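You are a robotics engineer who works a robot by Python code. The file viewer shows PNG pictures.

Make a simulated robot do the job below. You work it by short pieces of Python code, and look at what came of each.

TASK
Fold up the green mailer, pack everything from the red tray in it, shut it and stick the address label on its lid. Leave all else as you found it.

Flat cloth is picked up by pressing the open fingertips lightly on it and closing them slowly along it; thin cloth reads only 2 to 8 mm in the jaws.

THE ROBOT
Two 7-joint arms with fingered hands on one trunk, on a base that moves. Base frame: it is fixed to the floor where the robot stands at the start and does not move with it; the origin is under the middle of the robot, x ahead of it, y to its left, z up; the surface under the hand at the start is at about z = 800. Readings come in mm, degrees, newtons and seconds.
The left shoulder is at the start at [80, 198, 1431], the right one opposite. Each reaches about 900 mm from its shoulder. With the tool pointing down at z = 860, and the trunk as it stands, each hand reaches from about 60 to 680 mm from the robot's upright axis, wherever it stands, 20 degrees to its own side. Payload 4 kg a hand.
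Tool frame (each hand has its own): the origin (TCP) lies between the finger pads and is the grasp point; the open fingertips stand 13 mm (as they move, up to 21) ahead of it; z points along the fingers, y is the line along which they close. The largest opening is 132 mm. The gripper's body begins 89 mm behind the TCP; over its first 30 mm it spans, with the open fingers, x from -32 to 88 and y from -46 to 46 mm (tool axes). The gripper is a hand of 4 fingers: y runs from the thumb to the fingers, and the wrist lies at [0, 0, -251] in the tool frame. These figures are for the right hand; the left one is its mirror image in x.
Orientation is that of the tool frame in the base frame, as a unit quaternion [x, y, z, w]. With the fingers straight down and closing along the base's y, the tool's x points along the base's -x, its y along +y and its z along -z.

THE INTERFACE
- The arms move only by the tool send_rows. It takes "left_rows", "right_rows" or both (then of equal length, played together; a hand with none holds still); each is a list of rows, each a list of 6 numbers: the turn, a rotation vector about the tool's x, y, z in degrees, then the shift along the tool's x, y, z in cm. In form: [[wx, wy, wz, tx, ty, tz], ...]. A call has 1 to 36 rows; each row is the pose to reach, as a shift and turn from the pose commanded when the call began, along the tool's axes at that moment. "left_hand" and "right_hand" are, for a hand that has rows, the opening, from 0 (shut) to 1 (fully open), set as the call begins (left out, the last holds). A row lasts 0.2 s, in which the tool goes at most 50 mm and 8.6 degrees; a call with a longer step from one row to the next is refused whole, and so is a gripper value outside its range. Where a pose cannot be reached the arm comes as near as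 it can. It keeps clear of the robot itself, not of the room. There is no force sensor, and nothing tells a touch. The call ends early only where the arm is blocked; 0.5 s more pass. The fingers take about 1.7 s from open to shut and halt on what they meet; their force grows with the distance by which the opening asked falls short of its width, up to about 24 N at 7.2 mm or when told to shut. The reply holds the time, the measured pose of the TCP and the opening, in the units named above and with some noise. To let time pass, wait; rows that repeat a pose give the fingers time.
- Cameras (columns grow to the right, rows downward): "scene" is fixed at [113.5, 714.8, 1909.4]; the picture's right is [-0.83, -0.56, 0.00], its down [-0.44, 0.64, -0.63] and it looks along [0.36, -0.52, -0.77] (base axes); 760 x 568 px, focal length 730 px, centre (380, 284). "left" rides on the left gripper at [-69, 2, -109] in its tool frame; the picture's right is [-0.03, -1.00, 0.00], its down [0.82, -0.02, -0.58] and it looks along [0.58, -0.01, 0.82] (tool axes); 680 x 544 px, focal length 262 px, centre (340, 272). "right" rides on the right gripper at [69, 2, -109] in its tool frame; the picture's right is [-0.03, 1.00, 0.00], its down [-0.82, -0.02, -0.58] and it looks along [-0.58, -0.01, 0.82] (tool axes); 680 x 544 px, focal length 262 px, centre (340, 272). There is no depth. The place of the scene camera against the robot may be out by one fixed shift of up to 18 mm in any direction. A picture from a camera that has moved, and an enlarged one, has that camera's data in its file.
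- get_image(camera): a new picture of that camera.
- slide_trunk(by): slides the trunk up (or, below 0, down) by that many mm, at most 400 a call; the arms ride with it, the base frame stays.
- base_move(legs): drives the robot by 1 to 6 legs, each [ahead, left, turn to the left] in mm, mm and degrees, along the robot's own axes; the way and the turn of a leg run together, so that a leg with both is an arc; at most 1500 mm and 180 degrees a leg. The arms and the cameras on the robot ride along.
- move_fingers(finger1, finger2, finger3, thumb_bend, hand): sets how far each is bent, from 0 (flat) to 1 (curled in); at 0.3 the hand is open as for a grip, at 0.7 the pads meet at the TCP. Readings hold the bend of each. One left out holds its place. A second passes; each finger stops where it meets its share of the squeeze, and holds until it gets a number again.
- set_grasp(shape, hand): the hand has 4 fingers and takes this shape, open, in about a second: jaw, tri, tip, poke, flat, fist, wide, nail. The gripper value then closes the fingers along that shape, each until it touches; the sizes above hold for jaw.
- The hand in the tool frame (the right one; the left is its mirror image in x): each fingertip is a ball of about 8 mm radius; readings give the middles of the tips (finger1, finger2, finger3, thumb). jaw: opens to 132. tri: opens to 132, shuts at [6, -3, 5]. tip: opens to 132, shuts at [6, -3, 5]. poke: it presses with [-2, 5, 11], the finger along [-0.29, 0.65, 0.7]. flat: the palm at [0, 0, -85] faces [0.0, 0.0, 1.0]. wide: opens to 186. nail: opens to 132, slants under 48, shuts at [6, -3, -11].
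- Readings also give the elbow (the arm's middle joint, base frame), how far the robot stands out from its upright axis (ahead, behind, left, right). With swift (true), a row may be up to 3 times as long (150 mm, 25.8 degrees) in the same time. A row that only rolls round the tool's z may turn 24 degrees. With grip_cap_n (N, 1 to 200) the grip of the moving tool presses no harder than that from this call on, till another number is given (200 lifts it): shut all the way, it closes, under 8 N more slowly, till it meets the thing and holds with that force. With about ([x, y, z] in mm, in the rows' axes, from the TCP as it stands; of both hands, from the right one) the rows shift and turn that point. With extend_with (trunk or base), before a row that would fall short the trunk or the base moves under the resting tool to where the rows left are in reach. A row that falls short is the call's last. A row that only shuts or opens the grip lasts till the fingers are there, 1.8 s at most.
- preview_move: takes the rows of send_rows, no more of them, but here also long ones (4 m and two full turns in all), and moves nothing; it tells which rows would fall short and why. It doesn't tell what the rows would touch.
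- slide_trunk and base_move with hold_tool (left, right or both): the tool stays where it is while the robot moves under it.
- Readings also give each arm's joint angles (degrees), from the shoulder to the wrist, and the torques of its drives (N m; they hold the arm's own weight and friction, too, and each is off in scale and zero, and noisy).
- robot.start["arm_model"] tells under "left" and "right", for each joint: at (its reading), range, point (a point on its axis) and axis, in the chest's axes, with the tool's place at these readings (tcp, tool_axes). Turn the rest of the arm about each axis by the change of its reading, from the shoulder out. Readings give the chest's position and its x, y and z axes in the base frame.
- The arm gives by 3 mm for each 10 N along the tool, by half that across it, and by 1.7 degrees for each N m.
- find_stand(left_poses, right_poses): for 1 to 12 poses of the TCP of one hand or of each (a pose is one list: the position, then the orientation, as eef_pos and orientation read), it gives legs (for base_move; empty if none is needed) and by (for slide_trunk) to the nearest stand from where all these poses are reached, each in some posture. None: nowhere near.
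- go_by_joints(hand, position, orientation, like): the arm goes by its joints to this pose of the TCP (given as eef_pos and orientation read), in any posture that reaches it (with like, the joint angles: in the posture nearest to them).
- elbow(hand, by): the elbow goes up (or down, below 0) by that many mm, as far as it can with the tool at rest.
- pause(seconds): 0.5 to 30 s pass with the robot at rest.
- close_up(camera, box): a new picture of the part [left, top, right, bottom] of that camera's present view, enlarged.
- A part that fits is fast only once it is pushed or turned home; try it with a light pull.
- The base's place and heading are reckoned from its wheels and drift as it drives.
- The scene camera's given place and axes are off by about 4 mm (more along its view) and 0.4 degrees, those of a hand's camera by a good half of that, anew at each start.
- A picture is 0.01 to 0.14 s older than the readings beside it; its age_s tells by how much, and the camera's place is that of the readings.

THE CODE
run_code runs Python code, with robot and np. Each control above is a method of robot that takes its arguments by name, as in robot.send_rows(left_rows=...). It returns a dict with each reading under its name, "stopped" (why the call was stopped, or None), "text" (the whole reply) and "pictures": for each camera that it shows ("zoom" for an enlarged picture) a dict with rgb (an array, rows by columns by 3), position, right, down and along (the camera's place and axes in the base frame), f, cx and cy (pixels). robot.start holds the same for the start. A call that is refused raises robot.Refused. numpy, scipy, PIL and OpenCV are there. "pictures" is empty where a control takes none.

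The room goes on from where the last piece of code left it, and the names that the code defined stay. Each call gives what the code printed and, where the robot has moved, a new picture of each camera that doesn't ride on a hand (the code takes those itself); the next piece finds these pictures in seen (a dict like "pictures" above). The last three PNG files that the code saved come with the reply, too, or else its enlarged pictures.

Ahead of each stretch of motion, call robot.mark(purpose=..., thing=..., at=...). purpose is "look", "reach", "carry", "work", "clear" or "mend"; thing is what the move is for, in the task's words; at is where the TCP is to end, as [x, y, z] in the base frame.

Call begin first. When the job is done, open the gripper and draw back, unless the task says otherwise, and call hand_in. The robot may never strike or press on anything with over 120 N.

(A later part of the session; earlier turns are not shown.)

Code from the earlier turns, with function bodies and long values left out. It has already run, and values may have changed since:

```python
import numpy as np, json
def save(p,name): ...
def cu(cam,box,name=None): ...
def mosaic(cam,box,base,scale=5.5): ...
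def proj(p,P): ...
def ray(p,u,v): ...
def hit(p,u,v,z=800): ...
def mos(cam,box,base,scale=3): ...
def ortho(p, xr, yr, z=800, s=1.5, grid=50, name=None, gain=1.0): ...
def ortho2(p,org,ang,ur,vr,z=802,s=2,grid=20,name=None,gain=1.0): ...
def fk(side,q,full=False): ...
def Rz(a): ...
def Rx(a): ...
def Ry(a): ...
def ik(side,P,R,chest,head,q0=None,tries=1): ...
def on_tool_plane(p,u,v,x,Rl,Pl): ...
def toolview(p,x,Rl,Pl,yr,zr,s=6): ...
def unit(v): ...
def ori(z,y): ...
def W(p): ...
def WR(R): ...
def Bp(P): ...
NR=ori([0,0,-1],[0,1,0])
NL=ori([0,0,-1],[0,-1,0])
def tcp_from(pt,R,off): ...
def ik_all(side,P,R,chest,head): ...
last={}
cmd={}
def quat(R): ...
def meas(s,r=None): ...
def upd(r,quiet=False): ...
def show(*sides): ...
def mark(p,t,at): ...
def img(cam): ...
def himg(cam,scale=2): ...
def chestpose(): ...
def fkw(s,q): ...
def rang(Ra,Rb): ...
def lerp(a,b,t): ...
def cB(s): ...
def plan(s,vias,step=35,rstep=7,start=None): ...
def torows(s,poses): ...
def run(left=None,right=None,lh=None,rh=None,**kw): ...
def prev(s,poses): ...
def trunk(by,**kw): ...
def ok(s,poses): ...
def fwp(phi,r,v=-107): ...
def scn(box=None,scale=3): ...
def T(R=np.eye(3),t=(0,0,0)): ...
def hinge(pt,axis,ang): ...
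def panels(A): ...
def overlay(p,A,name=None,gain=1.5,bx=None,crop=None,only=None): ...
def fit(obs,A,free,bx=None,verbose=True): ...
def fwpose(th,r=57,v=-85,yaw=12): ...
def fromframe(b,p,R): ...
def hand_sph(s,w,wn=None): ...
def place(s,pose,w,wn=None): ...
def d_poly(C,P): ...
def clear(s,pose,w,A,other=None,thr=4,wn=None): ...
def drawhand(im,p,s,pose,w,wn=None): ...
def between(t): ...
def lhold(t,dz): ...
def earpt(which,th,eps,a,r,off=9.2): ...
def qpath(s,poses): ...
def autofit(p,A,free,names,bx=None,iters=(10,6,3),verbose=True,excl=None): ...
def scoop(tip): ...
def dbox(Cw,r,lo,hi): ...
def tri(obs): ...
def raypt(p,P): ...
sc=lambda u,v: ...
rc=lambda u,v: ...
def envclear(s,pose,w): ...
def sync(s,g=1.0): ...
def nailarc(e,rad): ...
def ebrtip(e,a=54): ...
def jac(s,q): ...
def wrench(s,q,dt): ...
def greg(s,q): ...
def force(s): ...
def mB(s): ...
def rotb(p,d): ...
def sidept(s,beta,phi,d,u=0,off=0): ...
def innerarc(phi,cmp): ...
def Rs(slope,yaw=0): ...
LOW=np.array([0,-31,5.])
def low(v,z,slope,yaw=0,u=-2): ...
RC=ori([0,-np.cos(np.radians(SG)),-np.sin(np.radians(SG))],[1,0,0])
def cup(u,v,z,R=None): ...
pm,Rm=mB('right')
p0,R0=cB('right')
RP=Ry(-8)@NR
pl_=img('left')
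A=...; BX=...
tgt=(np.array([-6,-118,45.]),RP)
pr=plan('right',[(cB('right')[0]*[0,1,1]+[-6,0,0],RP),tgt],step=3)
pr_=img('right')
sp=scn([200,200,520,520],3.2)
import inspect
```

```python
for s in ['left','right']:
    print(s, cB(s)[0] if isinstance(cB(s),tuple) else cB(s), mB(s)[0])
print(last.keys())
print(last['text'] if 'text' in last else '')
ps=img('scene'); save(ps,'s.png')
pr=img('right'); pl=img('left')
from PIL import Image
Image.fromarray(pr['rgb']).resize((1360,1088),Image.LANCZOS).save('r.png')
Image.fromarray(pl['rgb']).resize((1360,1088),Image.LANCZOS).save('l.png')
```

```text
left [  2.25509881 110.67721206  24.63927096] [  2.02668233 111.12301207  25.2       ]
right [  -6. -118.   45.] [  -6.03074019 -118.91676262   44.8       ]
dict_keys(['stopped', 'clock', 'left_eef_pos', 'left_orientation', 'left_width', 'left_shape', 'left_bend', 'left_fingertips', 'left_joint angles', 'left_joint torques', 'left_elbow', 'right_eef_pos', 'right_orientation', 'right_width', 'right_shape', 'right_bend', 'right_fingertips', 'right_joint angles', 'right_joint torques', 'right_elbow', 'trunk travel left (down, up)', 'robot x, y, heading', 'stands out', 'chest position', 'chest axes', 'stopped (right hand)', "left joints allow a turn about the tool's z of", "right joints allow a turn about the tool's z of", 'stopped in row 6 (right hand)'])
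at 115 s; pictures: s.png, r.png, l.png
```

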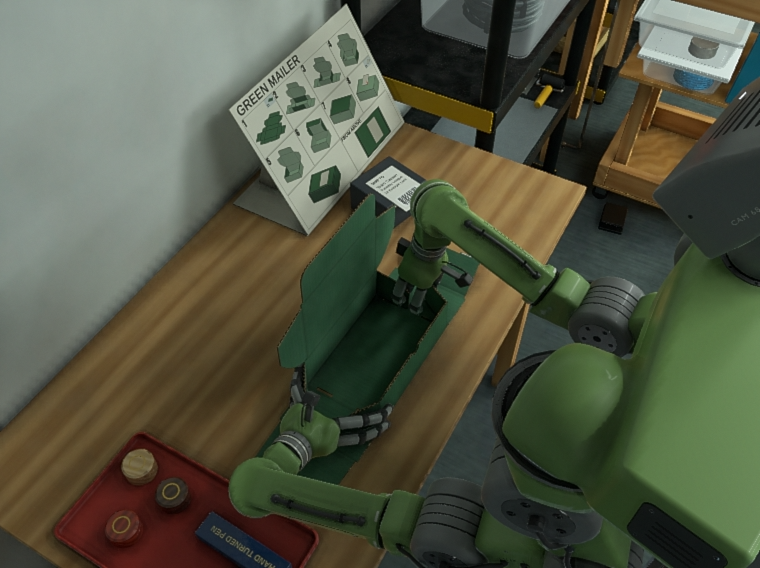

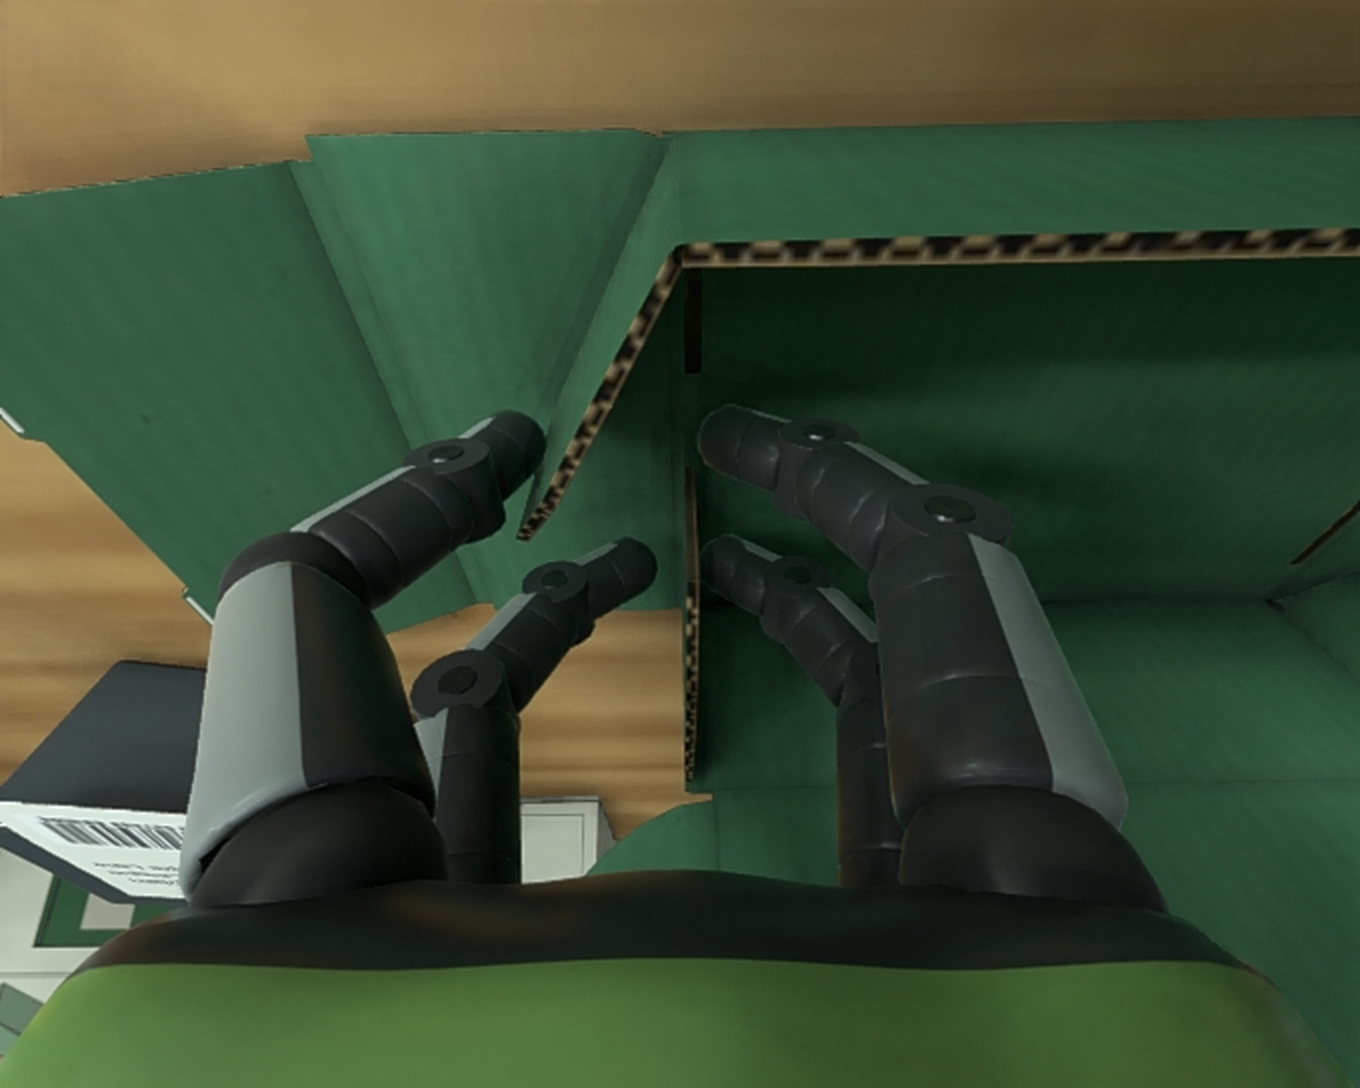

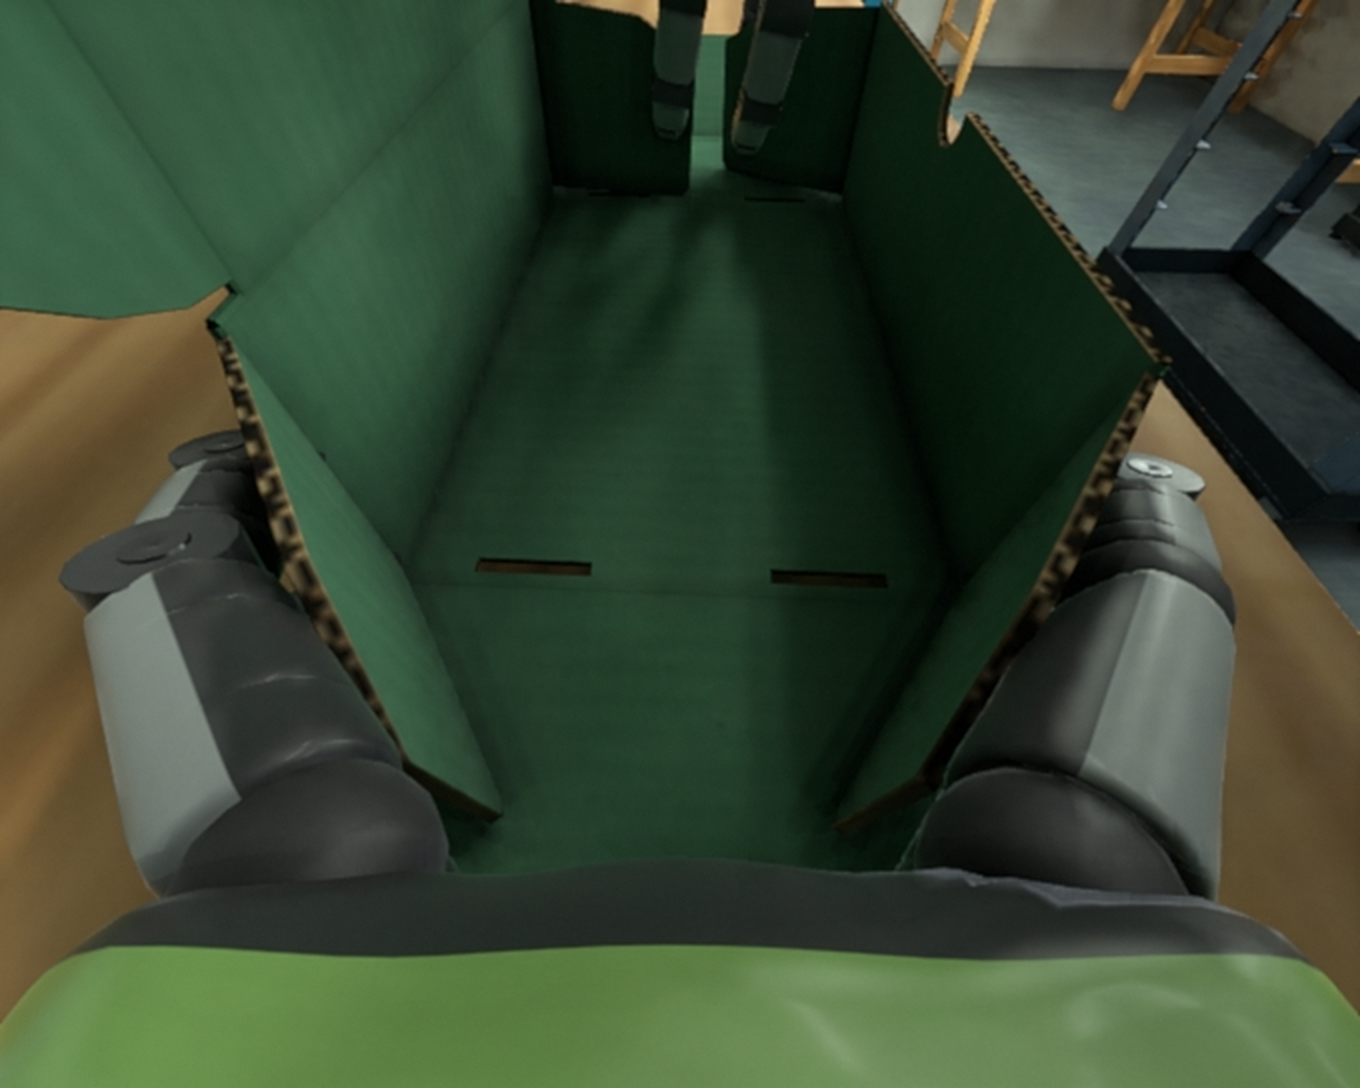

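```python
for k in ['left_width','left_shape','left_bend','left_fingertips','right_width','right_shape','right_bend','right_fingertips','left_joint angles','right_joint angles','trunk travel left (down, up)','robot x, y, heading','chest position']:
    print(k,last[k])
print('RP',np.round(RP if isinstance(RP,np.ndarray) else RP.as_matrix(),2))
print('RC',np.round(RC if isinstance(RC,np.ndarray) else RC.as_matrix(),2))
print('NR',np.round(NR if isinstance(NR,np.ndarray) else NR.as_matrix(),2))
print('NL',np.round(NL if isinstance(NL,np.ndarray) else NL.as_matrix(),2))
print(cB('right'),mB('right'))
print(cmd)
print(low(-140,40,40))
print(sidept(-1,90,0,75) if True else '')
print(force('right'),force('left'))
import dis
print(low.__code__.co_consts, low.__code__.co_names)
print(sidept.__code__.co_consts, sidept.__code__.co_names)
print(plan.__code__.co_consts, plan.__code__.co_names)
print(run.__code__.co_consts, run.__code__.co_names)
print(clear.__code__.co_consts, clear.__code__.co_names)
```

```text
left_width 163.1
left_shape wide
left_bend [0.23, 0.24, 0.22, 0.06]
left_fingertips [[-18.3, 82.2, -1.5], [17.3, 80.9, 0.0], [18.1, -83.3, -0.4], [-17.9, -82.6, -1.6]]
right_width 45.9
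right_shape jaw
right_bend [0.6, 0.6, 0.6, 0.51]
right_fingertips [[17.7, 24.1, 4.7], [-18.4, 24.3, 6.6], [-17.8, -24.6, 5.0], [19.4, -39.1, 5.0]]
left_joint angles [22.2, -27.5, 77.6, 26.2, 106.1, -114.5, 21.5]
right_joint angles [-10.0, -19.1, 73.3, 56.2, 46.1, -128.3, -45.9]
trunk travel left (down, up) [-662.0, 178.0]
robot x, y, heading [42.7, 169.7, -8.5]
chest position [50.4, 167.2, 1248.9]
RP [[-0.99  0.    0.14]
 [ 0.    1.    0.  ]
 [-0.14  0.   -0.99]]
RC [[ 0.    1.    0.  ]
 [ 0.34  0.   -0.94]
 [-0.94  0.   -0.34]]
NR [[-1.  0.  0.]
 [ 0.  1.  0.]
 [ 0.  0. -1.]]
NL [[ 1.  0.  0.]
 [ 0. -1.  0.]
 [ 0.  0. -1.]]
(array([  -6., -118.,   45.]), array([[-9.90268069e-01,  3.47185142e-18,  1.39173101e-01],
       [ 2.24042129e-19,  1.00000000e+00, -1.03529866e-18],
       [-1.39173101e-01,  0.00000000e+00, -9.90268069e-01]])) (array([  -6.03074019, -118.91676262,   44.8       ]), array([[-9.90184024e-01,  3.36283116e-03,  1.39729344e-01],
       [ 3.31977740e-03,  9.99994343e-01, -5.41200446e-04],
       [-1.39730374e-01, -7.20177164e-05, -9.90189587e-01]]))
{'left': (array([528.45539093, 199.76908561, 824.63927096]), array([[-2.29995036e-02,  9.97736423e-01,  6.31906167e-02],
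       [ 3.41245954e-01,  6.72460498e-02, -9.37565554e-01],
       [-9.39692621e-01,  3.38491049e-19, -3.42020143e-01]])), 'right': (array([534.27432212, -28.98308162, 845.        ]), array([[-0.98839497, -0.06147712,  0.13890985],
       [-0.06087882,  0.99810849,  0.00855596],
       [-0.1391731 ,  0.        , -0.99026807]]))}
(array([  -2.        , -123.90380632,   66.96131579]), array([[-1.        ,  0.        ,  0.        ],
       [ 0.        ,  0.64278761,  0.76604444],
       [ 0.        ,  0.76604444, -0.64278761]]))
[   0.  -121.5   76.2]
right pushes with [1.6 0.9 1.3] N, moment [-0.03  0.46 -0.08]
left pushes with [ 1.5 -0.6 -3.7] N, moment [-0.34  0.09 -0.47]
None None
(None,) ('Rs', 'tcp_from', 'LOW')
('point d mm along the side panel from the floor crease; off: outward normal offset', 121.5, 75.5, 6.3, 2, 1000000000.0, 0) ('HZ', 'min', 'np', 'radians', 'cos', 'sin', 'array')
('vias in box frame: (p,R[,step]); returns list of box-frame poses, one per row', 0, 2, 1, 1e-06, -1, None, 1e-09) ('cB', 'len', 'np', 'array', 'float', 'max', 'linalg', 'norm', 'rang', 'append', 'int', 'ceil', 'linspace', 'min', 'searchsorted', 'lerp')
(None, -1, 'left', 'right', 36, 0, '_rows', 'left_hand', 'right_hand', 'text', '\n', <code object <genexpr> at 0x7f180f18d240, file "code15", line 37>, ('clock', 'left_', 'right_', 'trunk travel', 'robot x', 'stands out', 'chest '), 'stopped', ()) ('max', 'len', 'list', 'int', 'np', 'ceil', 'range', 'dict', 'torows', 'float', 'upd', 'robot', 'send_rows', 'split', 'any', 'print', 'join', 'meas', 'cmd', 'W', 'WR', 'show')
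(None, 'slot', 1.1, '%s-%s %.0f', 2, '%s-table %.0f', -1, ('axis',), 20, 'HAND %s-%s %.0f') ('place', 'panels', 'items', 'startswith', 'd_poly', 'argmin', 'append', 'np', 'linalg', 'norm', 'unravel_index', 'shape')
at 115 s; pictures: none, as the robot has not moved
```

```python
r=robot.get_image(camera='right')
print(r['text'])
print([k for k in r.keys()])
```

```text
taken
['stopped', 'text', 'taken', 'pictures']
at 115 s; pictures: none, as the robot has not moved
```

```python
r=robot.pause(seconds=0.5); upd(r,quiet=True)
for k in ['left_width','left_bend','left_fingertips','right_width','right_bend','right_fingertips']:
    print(k,last[k])
print(mB('right')[0],mB('left')[0])
force('right');force('left')
pr=img('right'); Image.fromarray(pr['rgb']).resize((1360,1088),Image.LANCZOS).save('r.png')
```

```text
left_width 163.1
left_bend [0.23, 0.24, 0.22, 0.06]
left_fingertips [[-18.3, 82.2, -1.5], [17.3, 80.9, 0.0], [18.1, -83.3, -0.4], [-17.3, -81.6, -2.8]]
right_width 26.1
right_bend [0.77, 0.7, 0.72, 0.56]
right_fingertips [[17.4, -4.8, -2.1], [-18.5, 9.4, 4.4], [-18.4, -4.8, 1.7], [18.8, -27.1, 3.1]]
[  -6.3117296  -118.59888694   44.6       ] [  2.02053462 111.02320123  25.4       ]
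right pushes with [-2.4 -1.5  3.2] N, moment [ 0.14 -0.42 -0.12]
left pushes with [ 5.   0.8 -6.4] N, moment [-0.83  0.36 -1.24]
at 116 s; pictures: scene, r.png
```

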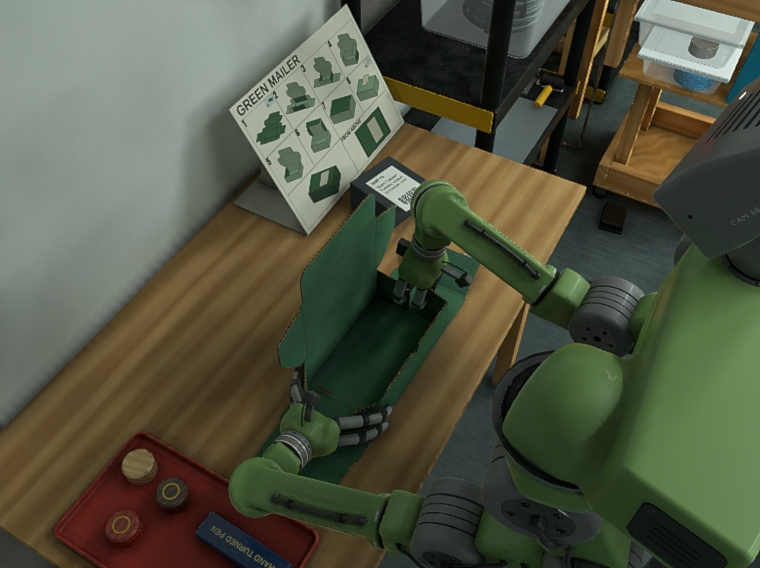

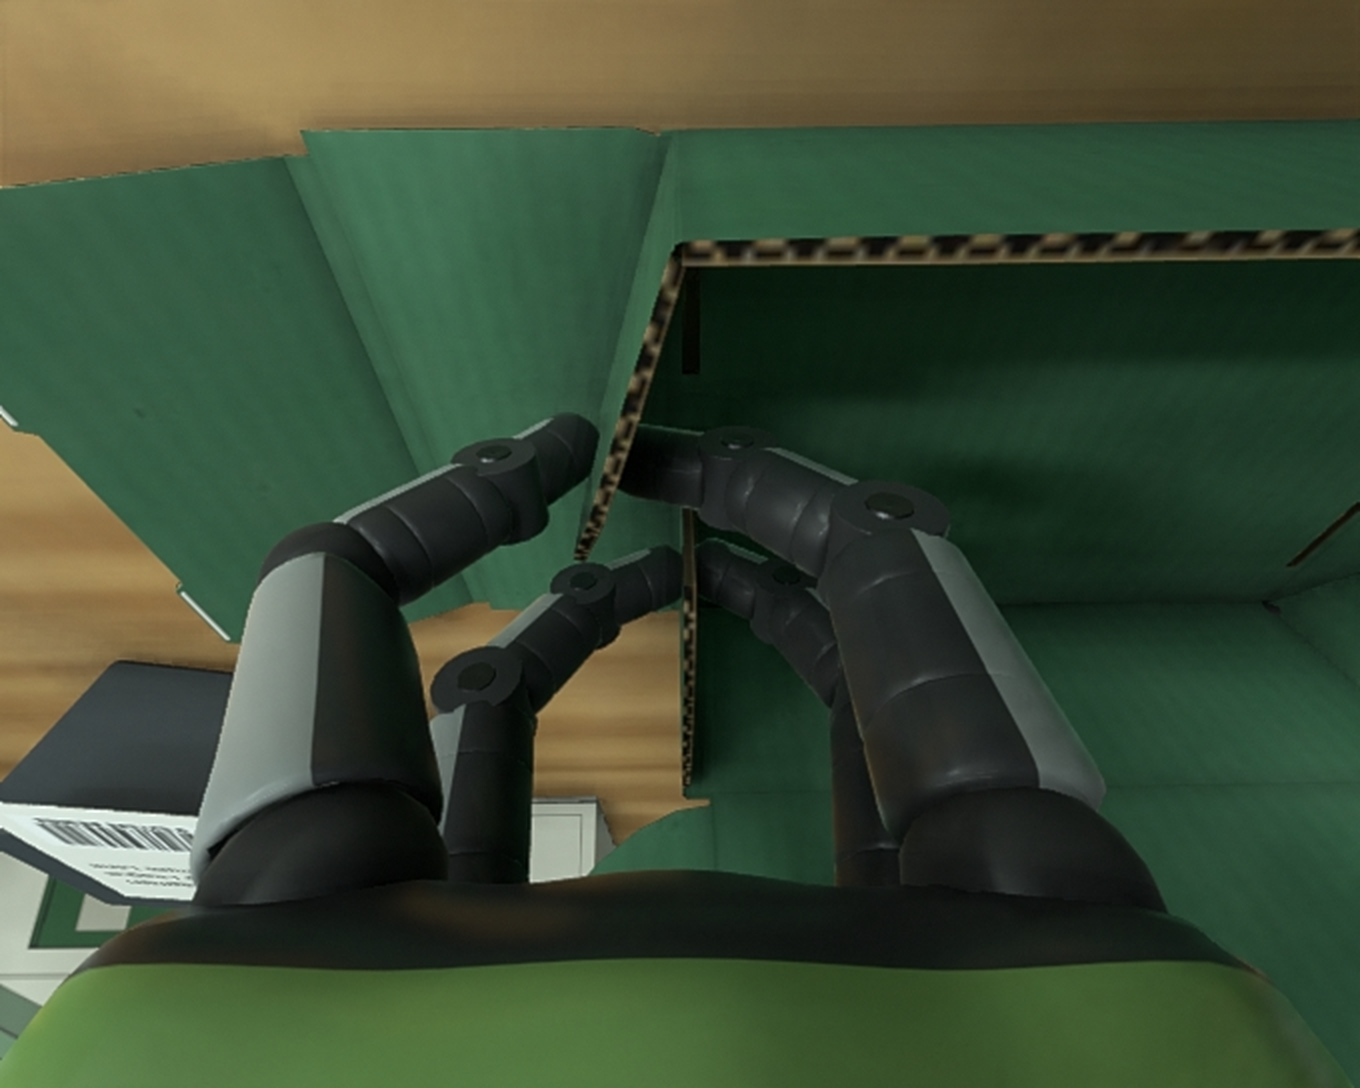

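```python
tgt=np.array([-6,-98,45.])
mark('work','right ears of the green mailer',W(tgt))
P=plan('right',[(tgt,RP,8)])
print(len(P))
run(right=P)
for k in ['right_width','right_bend','right_fingertips']:
    print(k,last[k])
pr=img('right'); Image.fromarray(pr['rgb']).resize((1360,1088),Image.LANCZOS).save('r.png')
pl=img('left'); Image.fromarray(pl['rgb']).resize((1360,1088),Image.LANCZOS).save('l.png')
```

```text
3
right joints allow a turn about the tool's z of: [220.0, -140.0]
right B [  -6.7 -103.    44.7] w 22.9  err(box) [-0.7 -5.  -0.3] rot [-0.4  0.1 -0.5] q [-13, -19, 74, 56, 45, -128, -44]
right_width 22.9
right_bend [0.79, 0.71, 0.72, 0.58]
right_fingertips [[17.9, -9.6, -5.4], [-17.8, 6.3, 2.9], [-18.0, -5.9, 1.5], [18.1, -23.9, 2.4]]
at 117 s; pictures: scene, r.png, l.png
```

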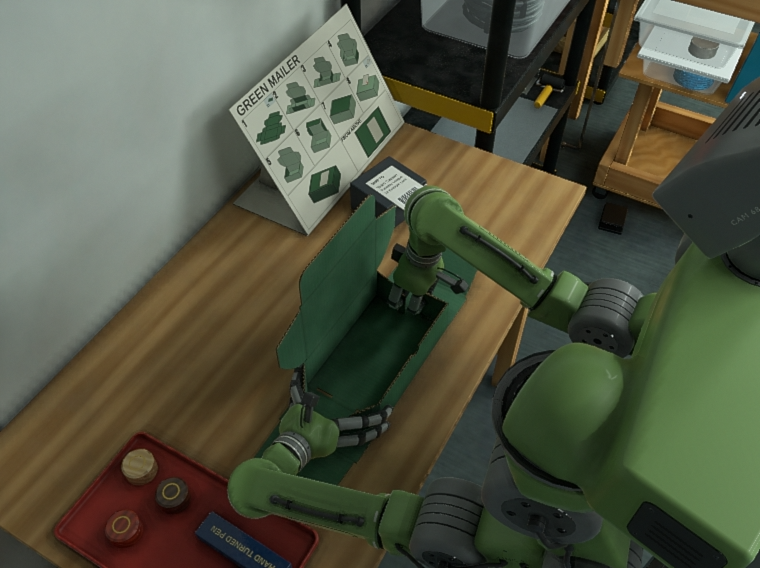

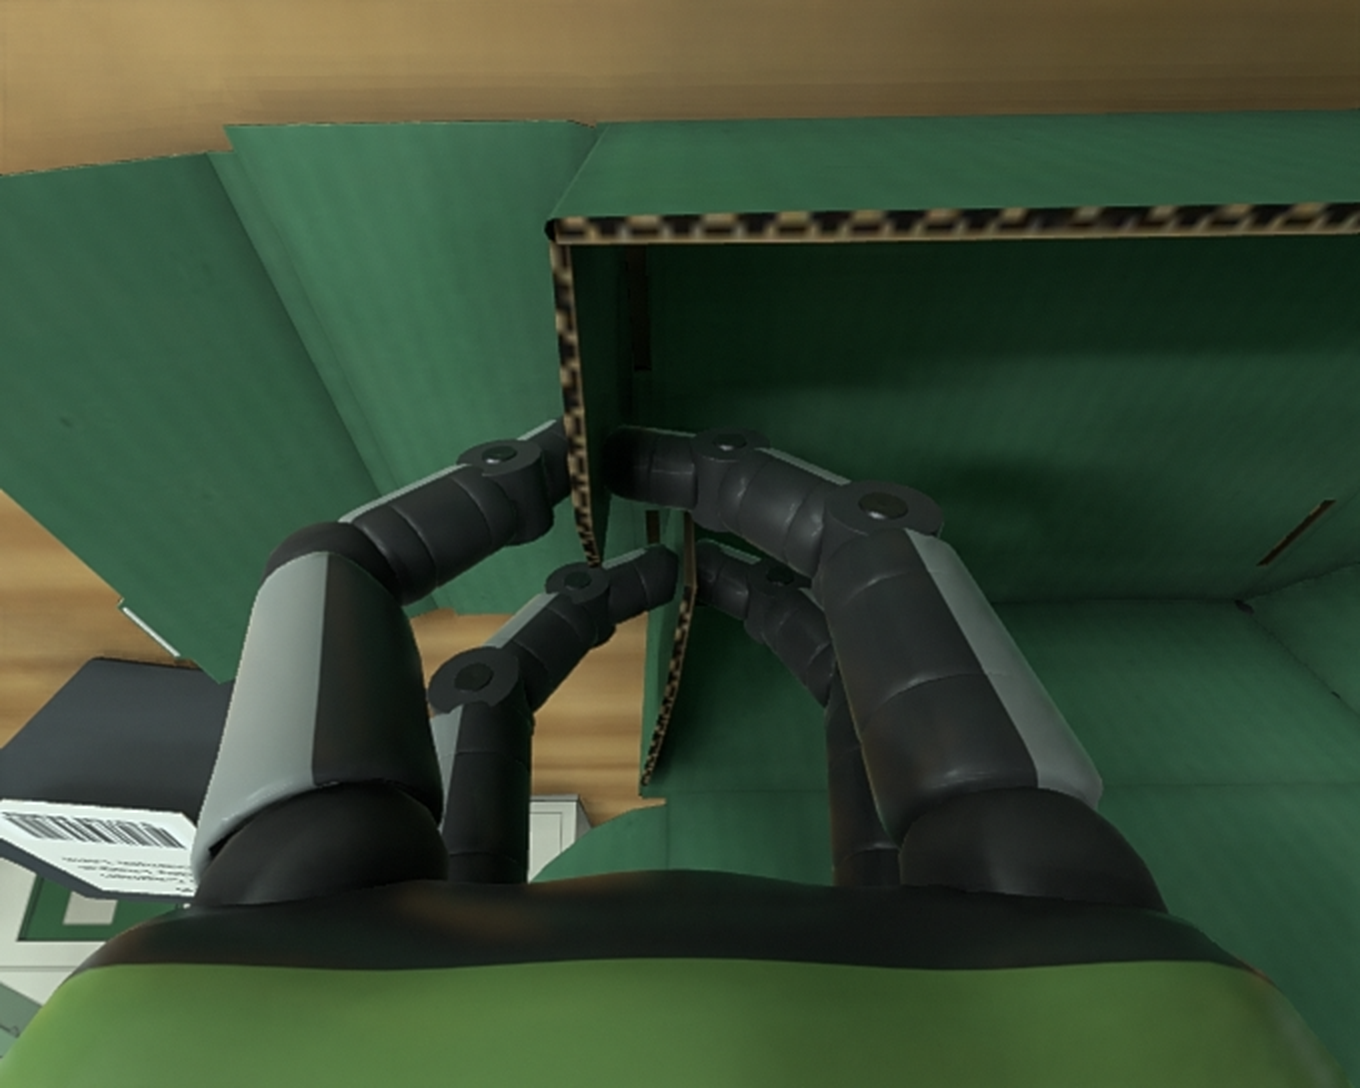

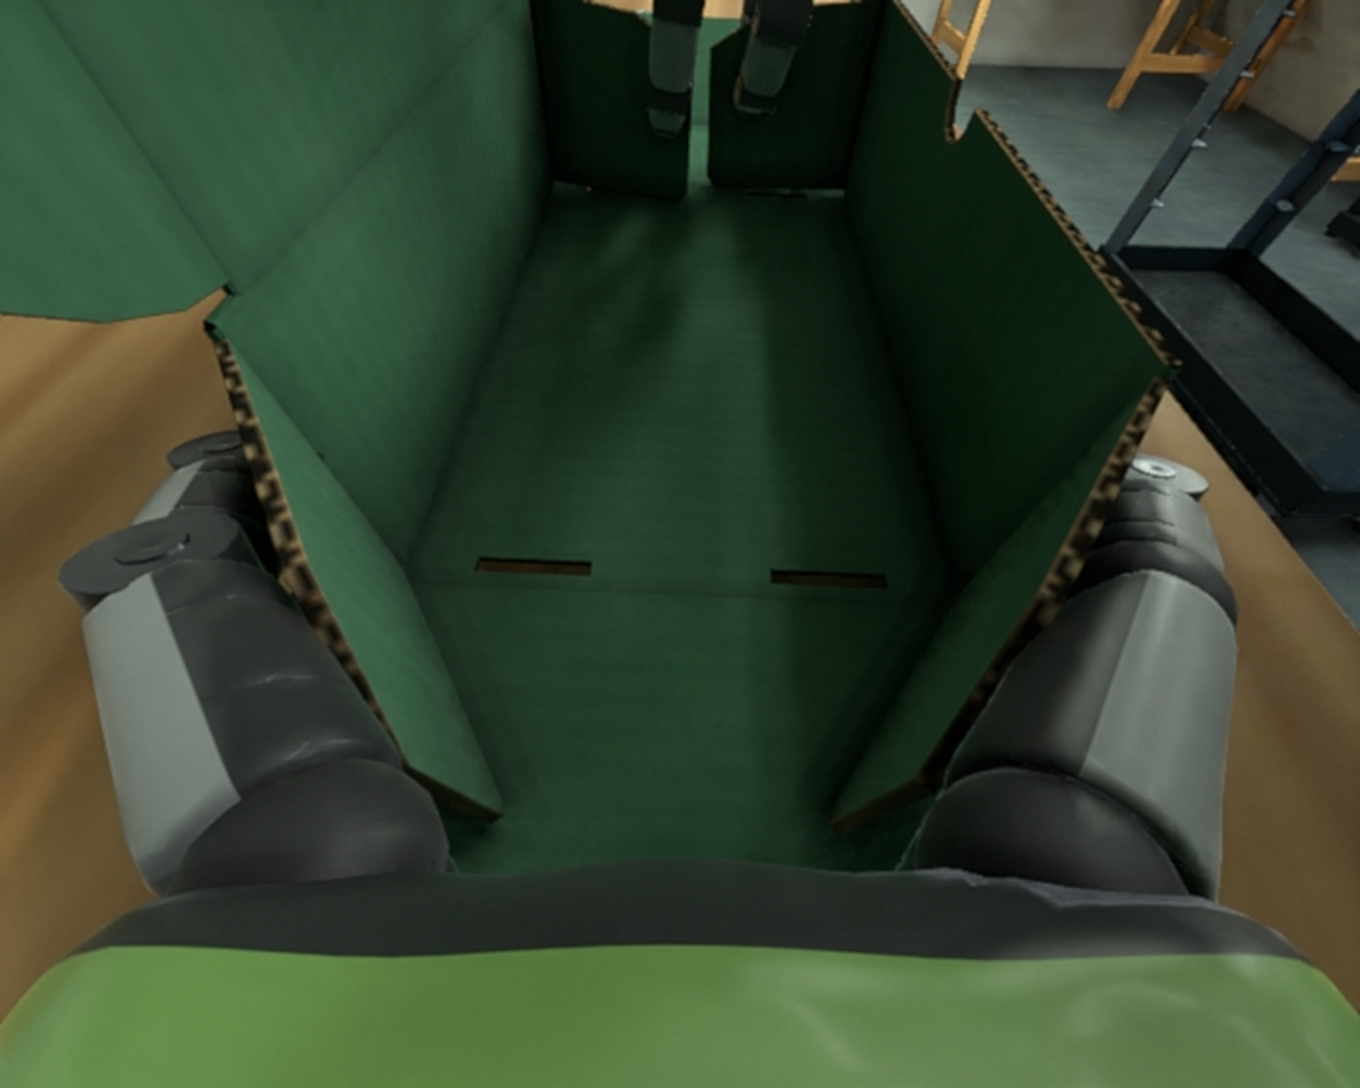

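```python
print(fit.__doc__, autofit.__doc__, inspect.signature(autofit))
pn=panels(A)
print({k:np.round(v,1).tolist() if k in ('sr','tr','ir','efr') else None for k,v in pn.items()})
```

```text
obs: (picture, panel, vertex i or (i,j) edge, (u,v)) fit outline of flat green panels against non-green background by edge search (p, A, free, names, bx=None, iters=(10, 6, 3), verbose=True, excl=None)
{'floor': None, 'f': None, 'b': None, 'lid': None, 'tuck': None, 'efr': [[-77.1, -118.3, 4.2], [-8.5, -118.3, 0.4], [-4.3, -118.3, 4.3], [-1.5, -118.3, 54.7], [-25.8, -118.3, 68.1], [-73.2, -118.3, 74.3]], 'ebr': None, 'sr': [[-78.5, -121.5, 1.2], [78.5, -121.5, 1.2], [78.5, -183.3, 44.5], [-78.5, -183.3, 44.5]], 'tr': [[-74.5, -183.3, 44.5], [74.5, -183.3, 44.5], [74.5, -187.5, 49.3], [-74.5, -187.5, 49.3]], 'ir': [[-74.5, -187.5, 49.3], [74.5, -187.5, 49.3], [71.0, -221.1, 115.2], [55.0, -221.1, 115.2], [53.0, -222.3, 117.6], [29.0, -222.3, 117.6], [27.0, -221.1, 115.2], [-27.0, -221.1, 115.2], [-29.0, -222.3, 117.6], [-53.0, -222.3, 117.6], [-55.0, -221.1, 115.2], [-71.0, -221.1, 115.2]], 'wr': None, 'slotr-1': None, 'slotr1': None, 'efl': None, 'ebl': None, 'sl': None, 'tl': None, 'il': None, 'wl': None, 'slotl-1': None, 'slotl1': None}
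at 117 s; pictures: none, as the robot has not moved
```

```python
A.update(b=92.5,f=91,efr=87,ebr=102,sr=10)
obs=[(pr,'sr',3,(226/2,127/2)),(pr,'ir',0,(207/2,153/2)),(pr,'efr',5,(562/2,232/2)),(pr,'ir',4,(119/2,604/2)),(pr,'ir',5,(178/2,657/2))]
try:
    res=fit(obs,A,['sr','tr','ir','f'])
    print(res)
except Exception as e: print(e)
```

```text
{'sr': 0.3, 'tr': 14.7, 'ir': 14.5, 'f': 92.0} res [  0.6   1.6   0.4   1.6  -3.7   0.4  12.4  18.2  -8.  -15.8]
({'f': np.float64(92.02601917068272), 'b': 92.5, 'lid': np.float64(-0.4265745845463603), 'tuck': 0, 'efr': 87, 'efl': 45, 'ebr': 102, 'ebl': 45, 'sr': np.float64(0.3223537438687059), 'sl': 0, 'tr': np.float64(14.745485681628287), 'tl': 0, 'ir': np.float64(14.461004006506231), 'il': 0, 'wr': 0, 'wl': 0}, {'c': array([533.00867343,  89.16258327, 800.        ]), 'a': np.float64(3.524601816169609)})
at 117 s; pictures: none, as the robot has not moved
```

```python
A.update(sr=5,tr=14,ir=14,f=92)
overlay(pr,A,'o.png',gain=1.6)
```

```text
at 117 s; pictures: o.png
```

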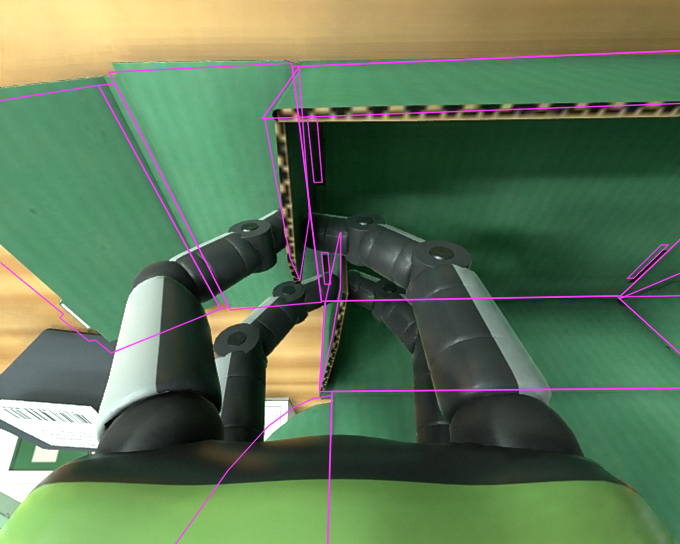

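```python
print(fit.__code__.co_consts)
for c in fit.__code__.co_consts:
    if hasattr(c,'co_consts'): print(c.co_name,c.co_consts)
pn=panels(A)
for k in ['floor','f','b','slotr-1','slotr1','slotl-1','slotl1','lid','wr','tuck']: print(k,np.round(pn[k],1).tolist())
z=cu('right',[0,20,400,340],'z.png')
```

```text
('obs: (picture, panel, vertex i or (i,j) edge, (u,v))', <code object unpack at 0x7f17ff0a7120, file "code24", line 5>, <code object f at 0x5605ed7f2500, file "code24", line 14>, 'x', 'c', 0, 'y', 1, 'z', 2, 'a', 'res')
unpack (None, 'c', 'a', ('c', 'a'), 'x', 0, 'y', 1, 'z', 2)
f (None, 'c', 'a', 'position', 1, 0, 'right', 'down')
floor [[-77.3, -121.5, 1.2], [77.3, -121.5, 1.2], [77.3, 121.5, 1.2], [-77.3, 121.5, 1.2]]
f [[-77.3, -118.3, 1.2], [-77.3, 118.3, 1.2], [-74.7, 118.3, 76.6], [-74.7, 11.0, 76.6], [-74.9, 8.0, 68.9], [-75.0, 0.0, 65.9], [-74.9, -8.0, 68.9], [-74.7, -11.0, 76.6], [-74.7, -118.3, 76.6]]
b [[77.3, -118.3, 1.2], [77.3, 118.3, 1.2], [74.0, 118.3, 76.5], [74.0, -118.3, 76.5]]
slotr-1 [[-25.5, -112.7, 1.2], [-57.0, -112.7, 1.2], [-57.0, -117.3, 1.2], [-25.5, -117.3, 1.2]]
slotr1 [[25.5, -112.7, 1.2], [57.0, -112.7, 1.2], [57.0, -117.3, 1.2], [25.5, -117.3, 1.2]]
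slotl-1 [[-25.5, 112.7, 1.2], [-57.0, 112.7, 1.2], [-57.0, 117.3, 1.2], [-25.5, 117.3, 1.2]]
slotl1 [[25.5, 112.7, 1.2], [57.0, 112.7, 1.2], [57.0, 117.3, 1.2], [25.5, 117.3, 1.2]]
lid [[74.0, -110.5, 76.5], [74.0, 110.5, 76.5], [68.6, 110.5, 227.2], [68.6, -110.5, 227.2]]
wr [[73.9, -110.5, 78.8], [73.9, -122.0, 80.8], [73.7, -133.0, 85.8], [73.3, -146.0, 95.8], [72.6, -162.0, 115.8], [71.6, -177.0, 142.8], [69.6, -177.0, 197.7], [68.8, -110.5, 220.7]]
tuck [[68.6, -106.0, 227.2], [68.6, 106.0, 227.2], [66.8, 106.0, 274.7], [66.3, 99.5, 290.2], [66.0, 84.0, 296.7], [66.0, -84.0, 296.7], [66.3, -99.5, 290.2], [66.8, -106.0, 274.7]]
at 117 s; pictures: z.png
```

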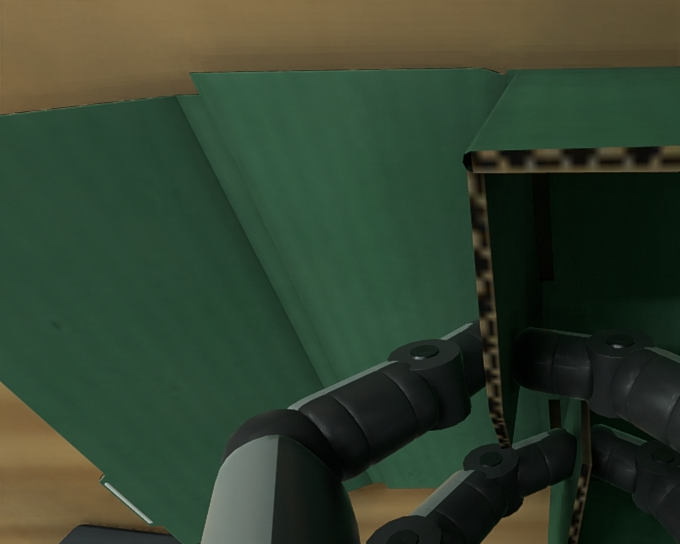

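```python
obs=[(pr,'sr',3,(226/2,127/2)),(pr,'ir',0,(207/2,153/2)),(pr,'f',8,(558/2,232/2)),(pr,'ir',5,(119/2,604/2)),(pr,'ir',4,(178/2,657/2)),
     (pr,'f',0,(599/2,126/2)),(pr,'slotr-1',0,(650/2,370/2)),(pr,'floor',2,(1245/2,603/2)),(pr,'b',3,(645/2,785/2))]
res=fit(obs,A,['sr','ir','f','x','y','a'])
print(res[1])
```

```text
{'sr': 3.8, 'ir': 9.3, 'f': 91.8, 'x': 534.8, 'y': 90.8, 'a': 2.5} res [ 0.5  0.6 -0.   0.8 -1.   0.1  0.9  1.1  0.1 -0.9  2.8  0.4  0.4 -1.5
 -1.8 -1.7 -1.7 -0.6]
{'c': array([534.78242092,  90.78044861, 800.        ]), 'a': np.float64(2.521411550918893)}
at 117 s; pictures: none, as the robot has not moved
```

```python
pr=img('right'); pl=img('left')
h=lambda a,b:((a-0.5)/2,(b-0.5)/2)
obs=[(pr,'sr',3,h(226,127)),(pr,'ir',0,h(207,153)),(pr,'f',8,h(558,232)),(pr,'ir',5,h(119,604)),(pr,'ir',4,h(178,657)),
     (pr,'f',0,h(599,126)),(pr,'slotr-1',0,h(650,370)),(pr,'floor',2,h(1245,603)),(pr,'b',3,h(645,785)),
     (pl,'slotl-1',0,h(771,570)),(pl,'slotl-1',1,h(885,574)),(pl,'slotl-1',2,h(887,588)),(pl,'slotl-1',3,h(772,584)),
     (pl,'slotl1',0,h(591,562)),(pl,'slotl1',1,h(478,558)),(pl,'slotl1',2,h(475,573)),(pl,'slotl1',3,h(591,576)),
     (pl,'f',2,h(1168,368)),(pl,'b',2,h(213,326)),(pl,'floor',0,h(846,194)),(pl,'floor',1,h(552,188))]
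A2,B2=fit(obs,A,['sr','ir','f','b','x','y','a'])
overlay(pl,A2,'o.png',gain=1.6,bx=B2)
overlay(pr,A2,'o2.png',gain=1.6,bx=B2)
```

```text
{'sr': 2.3, 'ir': 12.8, 'f': 91.8, 'b': 90.8, 'x': 533.4, 'y': 89.3, 'a': 2.7} res [ 0.2  0.1 -0.2  0.3 -2.6 -0.5  0.7  1.  -0.1 -0.9  1.2 -0.1 -1.  -2.3
 -1.6 -2.7 -2.6  0.  -0.2  0.6 -1.   0.7 -0.7  0.7 -0.2  0.6  0.1  0.8
  0.8  0.7  0.5  0.4 -0.5  0.8 -0.9 -0.4 -0.1  0.9 -2.3  3.2  0.1  1.9]
at 117 s; pictures: o.png, o2.png
```

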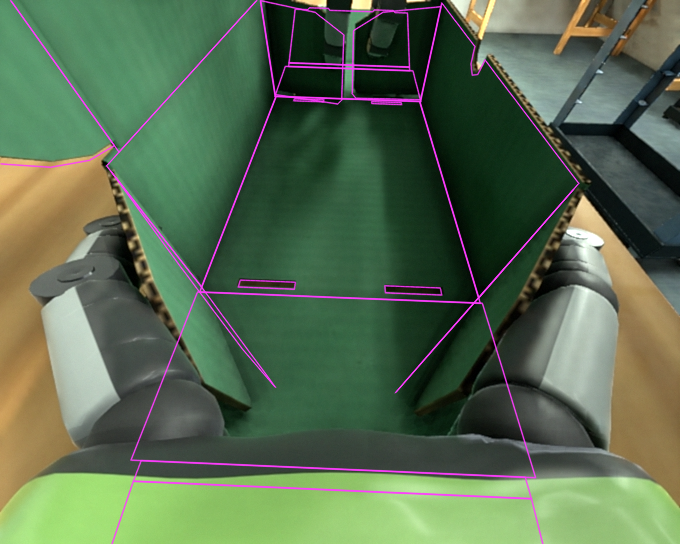

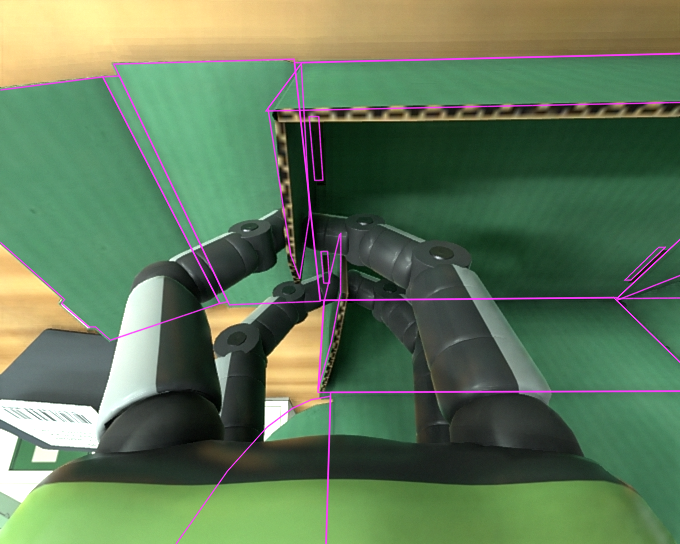

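```python
BX['c']=np.array([534.2,90.4,800.]); BX['a']=2.65
A.update(f=91.8,b=91,sr=3,tr=14,ir=12,efr=89,ebr=102)
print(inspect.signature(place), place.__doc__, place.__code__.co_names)
o=place('right',(np.zeros(3),np.eye(3)),36)
print(type(o), [getattr(x,'shape',len(x)) for x in o])
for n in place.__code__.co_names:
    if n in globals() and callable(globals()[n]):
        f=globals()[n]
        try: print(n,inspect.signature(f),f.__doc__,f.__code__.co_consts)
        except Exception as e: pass
print(LOW)
print(last['right_fingertips'])
```

```text
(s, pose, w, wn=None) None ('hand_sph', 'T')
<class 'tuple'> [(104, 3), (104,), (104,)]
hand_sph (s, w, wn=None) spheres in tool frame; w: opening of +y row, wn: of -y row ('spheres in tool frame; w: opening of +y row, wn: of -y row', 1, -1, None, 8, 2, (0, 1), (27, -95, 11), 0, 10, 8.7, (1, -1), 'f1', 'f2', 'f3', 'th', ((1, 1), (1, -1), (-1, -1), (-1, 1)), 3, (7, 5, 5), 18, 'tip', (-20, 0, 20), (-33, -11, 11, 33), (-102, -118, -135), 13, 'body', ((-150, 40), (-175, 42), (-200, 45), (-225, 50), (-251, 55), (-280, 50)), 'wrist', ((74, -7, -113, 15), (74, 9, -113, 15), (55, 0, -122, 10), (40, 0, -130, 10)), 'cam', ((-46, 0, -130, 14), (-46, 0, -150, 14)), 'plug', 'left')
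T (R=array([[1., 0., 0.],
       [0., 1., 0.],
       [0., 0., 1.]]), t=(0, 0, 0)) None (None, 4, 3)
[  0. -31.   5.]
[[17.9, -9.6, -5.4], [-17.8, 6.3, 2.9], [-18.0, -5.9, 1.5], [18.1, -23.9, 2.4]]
at 117 s; pictures: none, as the robot has not moved
```

```python
from scipy.optimize import minimize
for w in (0,36,66,132):
    c,r,n=hand_sph('right',w)
    m=(c[:,0]>17)&(c[:,0]<19)&(c[:,1]>0)
    print(w,np.round(np.c_[c[m][:,1:],r[m]][[0,3,6,9,11,13,16]],0).tolist())
def prof(w):
    c,r,n=hand_sph('right',w)
    m=(np.abs(c[:,0]-18)<1)|((np.abs(c[:,0])<1))
    return c[m][:,1:],r[m]
def hand2d(L,sig,w):
    # L = centre of lower tip (v,z)
    c,r=prof(w); s=np.radians(sig); y=np.array([np.sin(s),np.cos(s)]); z=np.array([np.cos(s),-np.sin(s)])
    tcp=np.array(L)+(w/2+8)*y-5*z
    return tcp+c[:,:1]*y+c[:,1:]*z,r,tcp
LEN=np.array([75.5,6.3,75.5])
def chain(q):
    a=np.cumsum(q); d=np.c_[-np.cos(a),np.sin(a)]
    P=np.vstack([[-121.5,1.2],np.array([-121.5,1.2])+np.cumsum(d*LEN[:,None],0)])
    return P,d
def sim(path,q0=(3,14,12),rest0=(4,14,12),mu=0.45,h=0.54,N=30,rec=None):
    q=np.radians(np.array(q0,float)); rest=np.radians(np.array(rest0,float)); k=370.
    out=[]; prev=None; kc=6.0
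    Lp=[]
    for i in range(len(path)-1):
        for t in np.linspace(0,1,N,endpoint=False): Lp.append((1-t)*np.array(path[i],float)+t*np.array(path[i+1],float))
    Lp.append(np.array(path[-1],float))
    anchors={}
    for it,x in enumerate(Lp):
        C,R,tcp=hand2d(x[:2],x[2],x[3])
        def con(q):
            P,d=chain(q); res=[]
            for j in (0,1,2):
                s=(C-P[j])@d[j]; sc=np.clip(s,0,LEN[j]); v=C-(P[j]+sc[:,None]*d[j]); dist=np.linalg.norm(v,axis=1)
                res.append((R+1.1-dist,s,(C-P[j])@np.array([-d[j][1],d[j][0]])))
            return res
        def E(q):
            e=0.5*k*np.sum((q-rest)**2)+0.5*2e4*(min(q[0],0)**2+max(q[0]-np.radians(91),0)**2)
            cs=con(q)
            for j in (0,2,1):
                pen=np.maximum(cs[j][0],0); e+=0.5*kc*np.sum(pen**2)
            for (j,i),(s0,fn) in anchors.items():
                ds=cs[j][1][i]-s0; e+=mu*fn*np.sqrt(ds*ds+0.01)
            return e
        q=minimize(E,q,method='SLSQP',options=dict(ftol=1e-7,maxiter=60),bounds=[(a-0.25,a+0.25) for a in q]).x
        cs=con(q); anchors={}; info=[]
        for j in (0,1,2):
            for i in np.where(cs[j][0]>0)[0]:
                anchors[(j,i)]=(cs[j][1][i],kc*cs[j][0][i]); info.append((j,int(i),round(cs[j][1][i]),'out' if cs[j][2][i]>0 else 'IN',round(kc*cs[j][0][i],1)))
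        rest=np.maximum(rest,h*(q-np.radians(12)))
        if it%N==0 or it%N==N//2: out.append((x,q.copy(),info,(C[:,1]-R).min()))
    return out
def report(o):
    for x,q,info,zm in o: print(np.round(x),np.round(np.degrees(q)),'phi',round(np.degrees(q[1]+q[2])),'zmin',round(zm),info)
c,r=prof(36); print(len(c), [i for i in range(len(c)) if c[i,1]>4.5], c[[i for i in range(len(c)) if c[i,1]>4.5]])
w=40
path=[(-290,27,35,w),(-256,25,35,w),(-232,55,28,w),(-200,86,22,w),(-170,104,18,w),(-145,112,15,w),(-140,92,15,w),(-130.6,64,20,w),(-130.6,62,40,w),(-130.6,62,60,w)]
report(sim(path))
```

```text
Traceback (most recent call last):
  File "code90", line 4, in <module>
    c,r,n=hand_sph('right',w)
    ^^^^^
ValueError: not enough values to unpack (expected 3, got 2)
at 117 s; pictures: none, as the robot has not moved
```

```python
o=hand_sph('right',36); print([getattr(x,'shape',len(x)) for x in o]); print(np.round(o[0][:20],1)); print(o[1][:20])
```

```text
[(104, 4), (104,)]
[[ 18.   30.8 -86.4  10.8]
 [ 18.   34.5 -77.8  10.7]
 [ 18.   38.3 -69.2  10.5]
 [ 18.   42.1 -60.6  10.3]
 [ 18.   45.8 -52.   10.2]
 [ 18.   49.6 -43.4  10. ]
 [ 18.   46.6 -36.8   9.7]
 [ 18.   43.5 -30.1   9.4]
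 [ 18.   40.4 -23.5   9. ]
 [ 18.   37.4 -16.8   8.7]
 [ 18.   34.6 -11.4   8.5]
 [ 18.   31.7  -5.9   8.4]
 [ 18.   28.8  -0.5   8.2]
 [ 18.   26.    5.    8. ]
 [-18.   30.8 -86.4  10.8]
 [-18.   34.5 -77.8  10.7]
 [-18.   38.3 -69.2  10.5]
 [-18.   42.1 -60.6  10.3]
 [-18.   45.8 -52.   10.2]
 [-18.   49.6 -43.4  10. ]]
['f10' 'f10' 'f10' 'f10' 'f10' 'f10' 'f11' 'f11' 'f11' 'f11' 'f12' 'f12'
 'f12' 'f1tip' 'f20' 'f20' 'f20' 'f20' 'f20' 'f20']
at 117 s; pictures: none, as the robot has not moved
```

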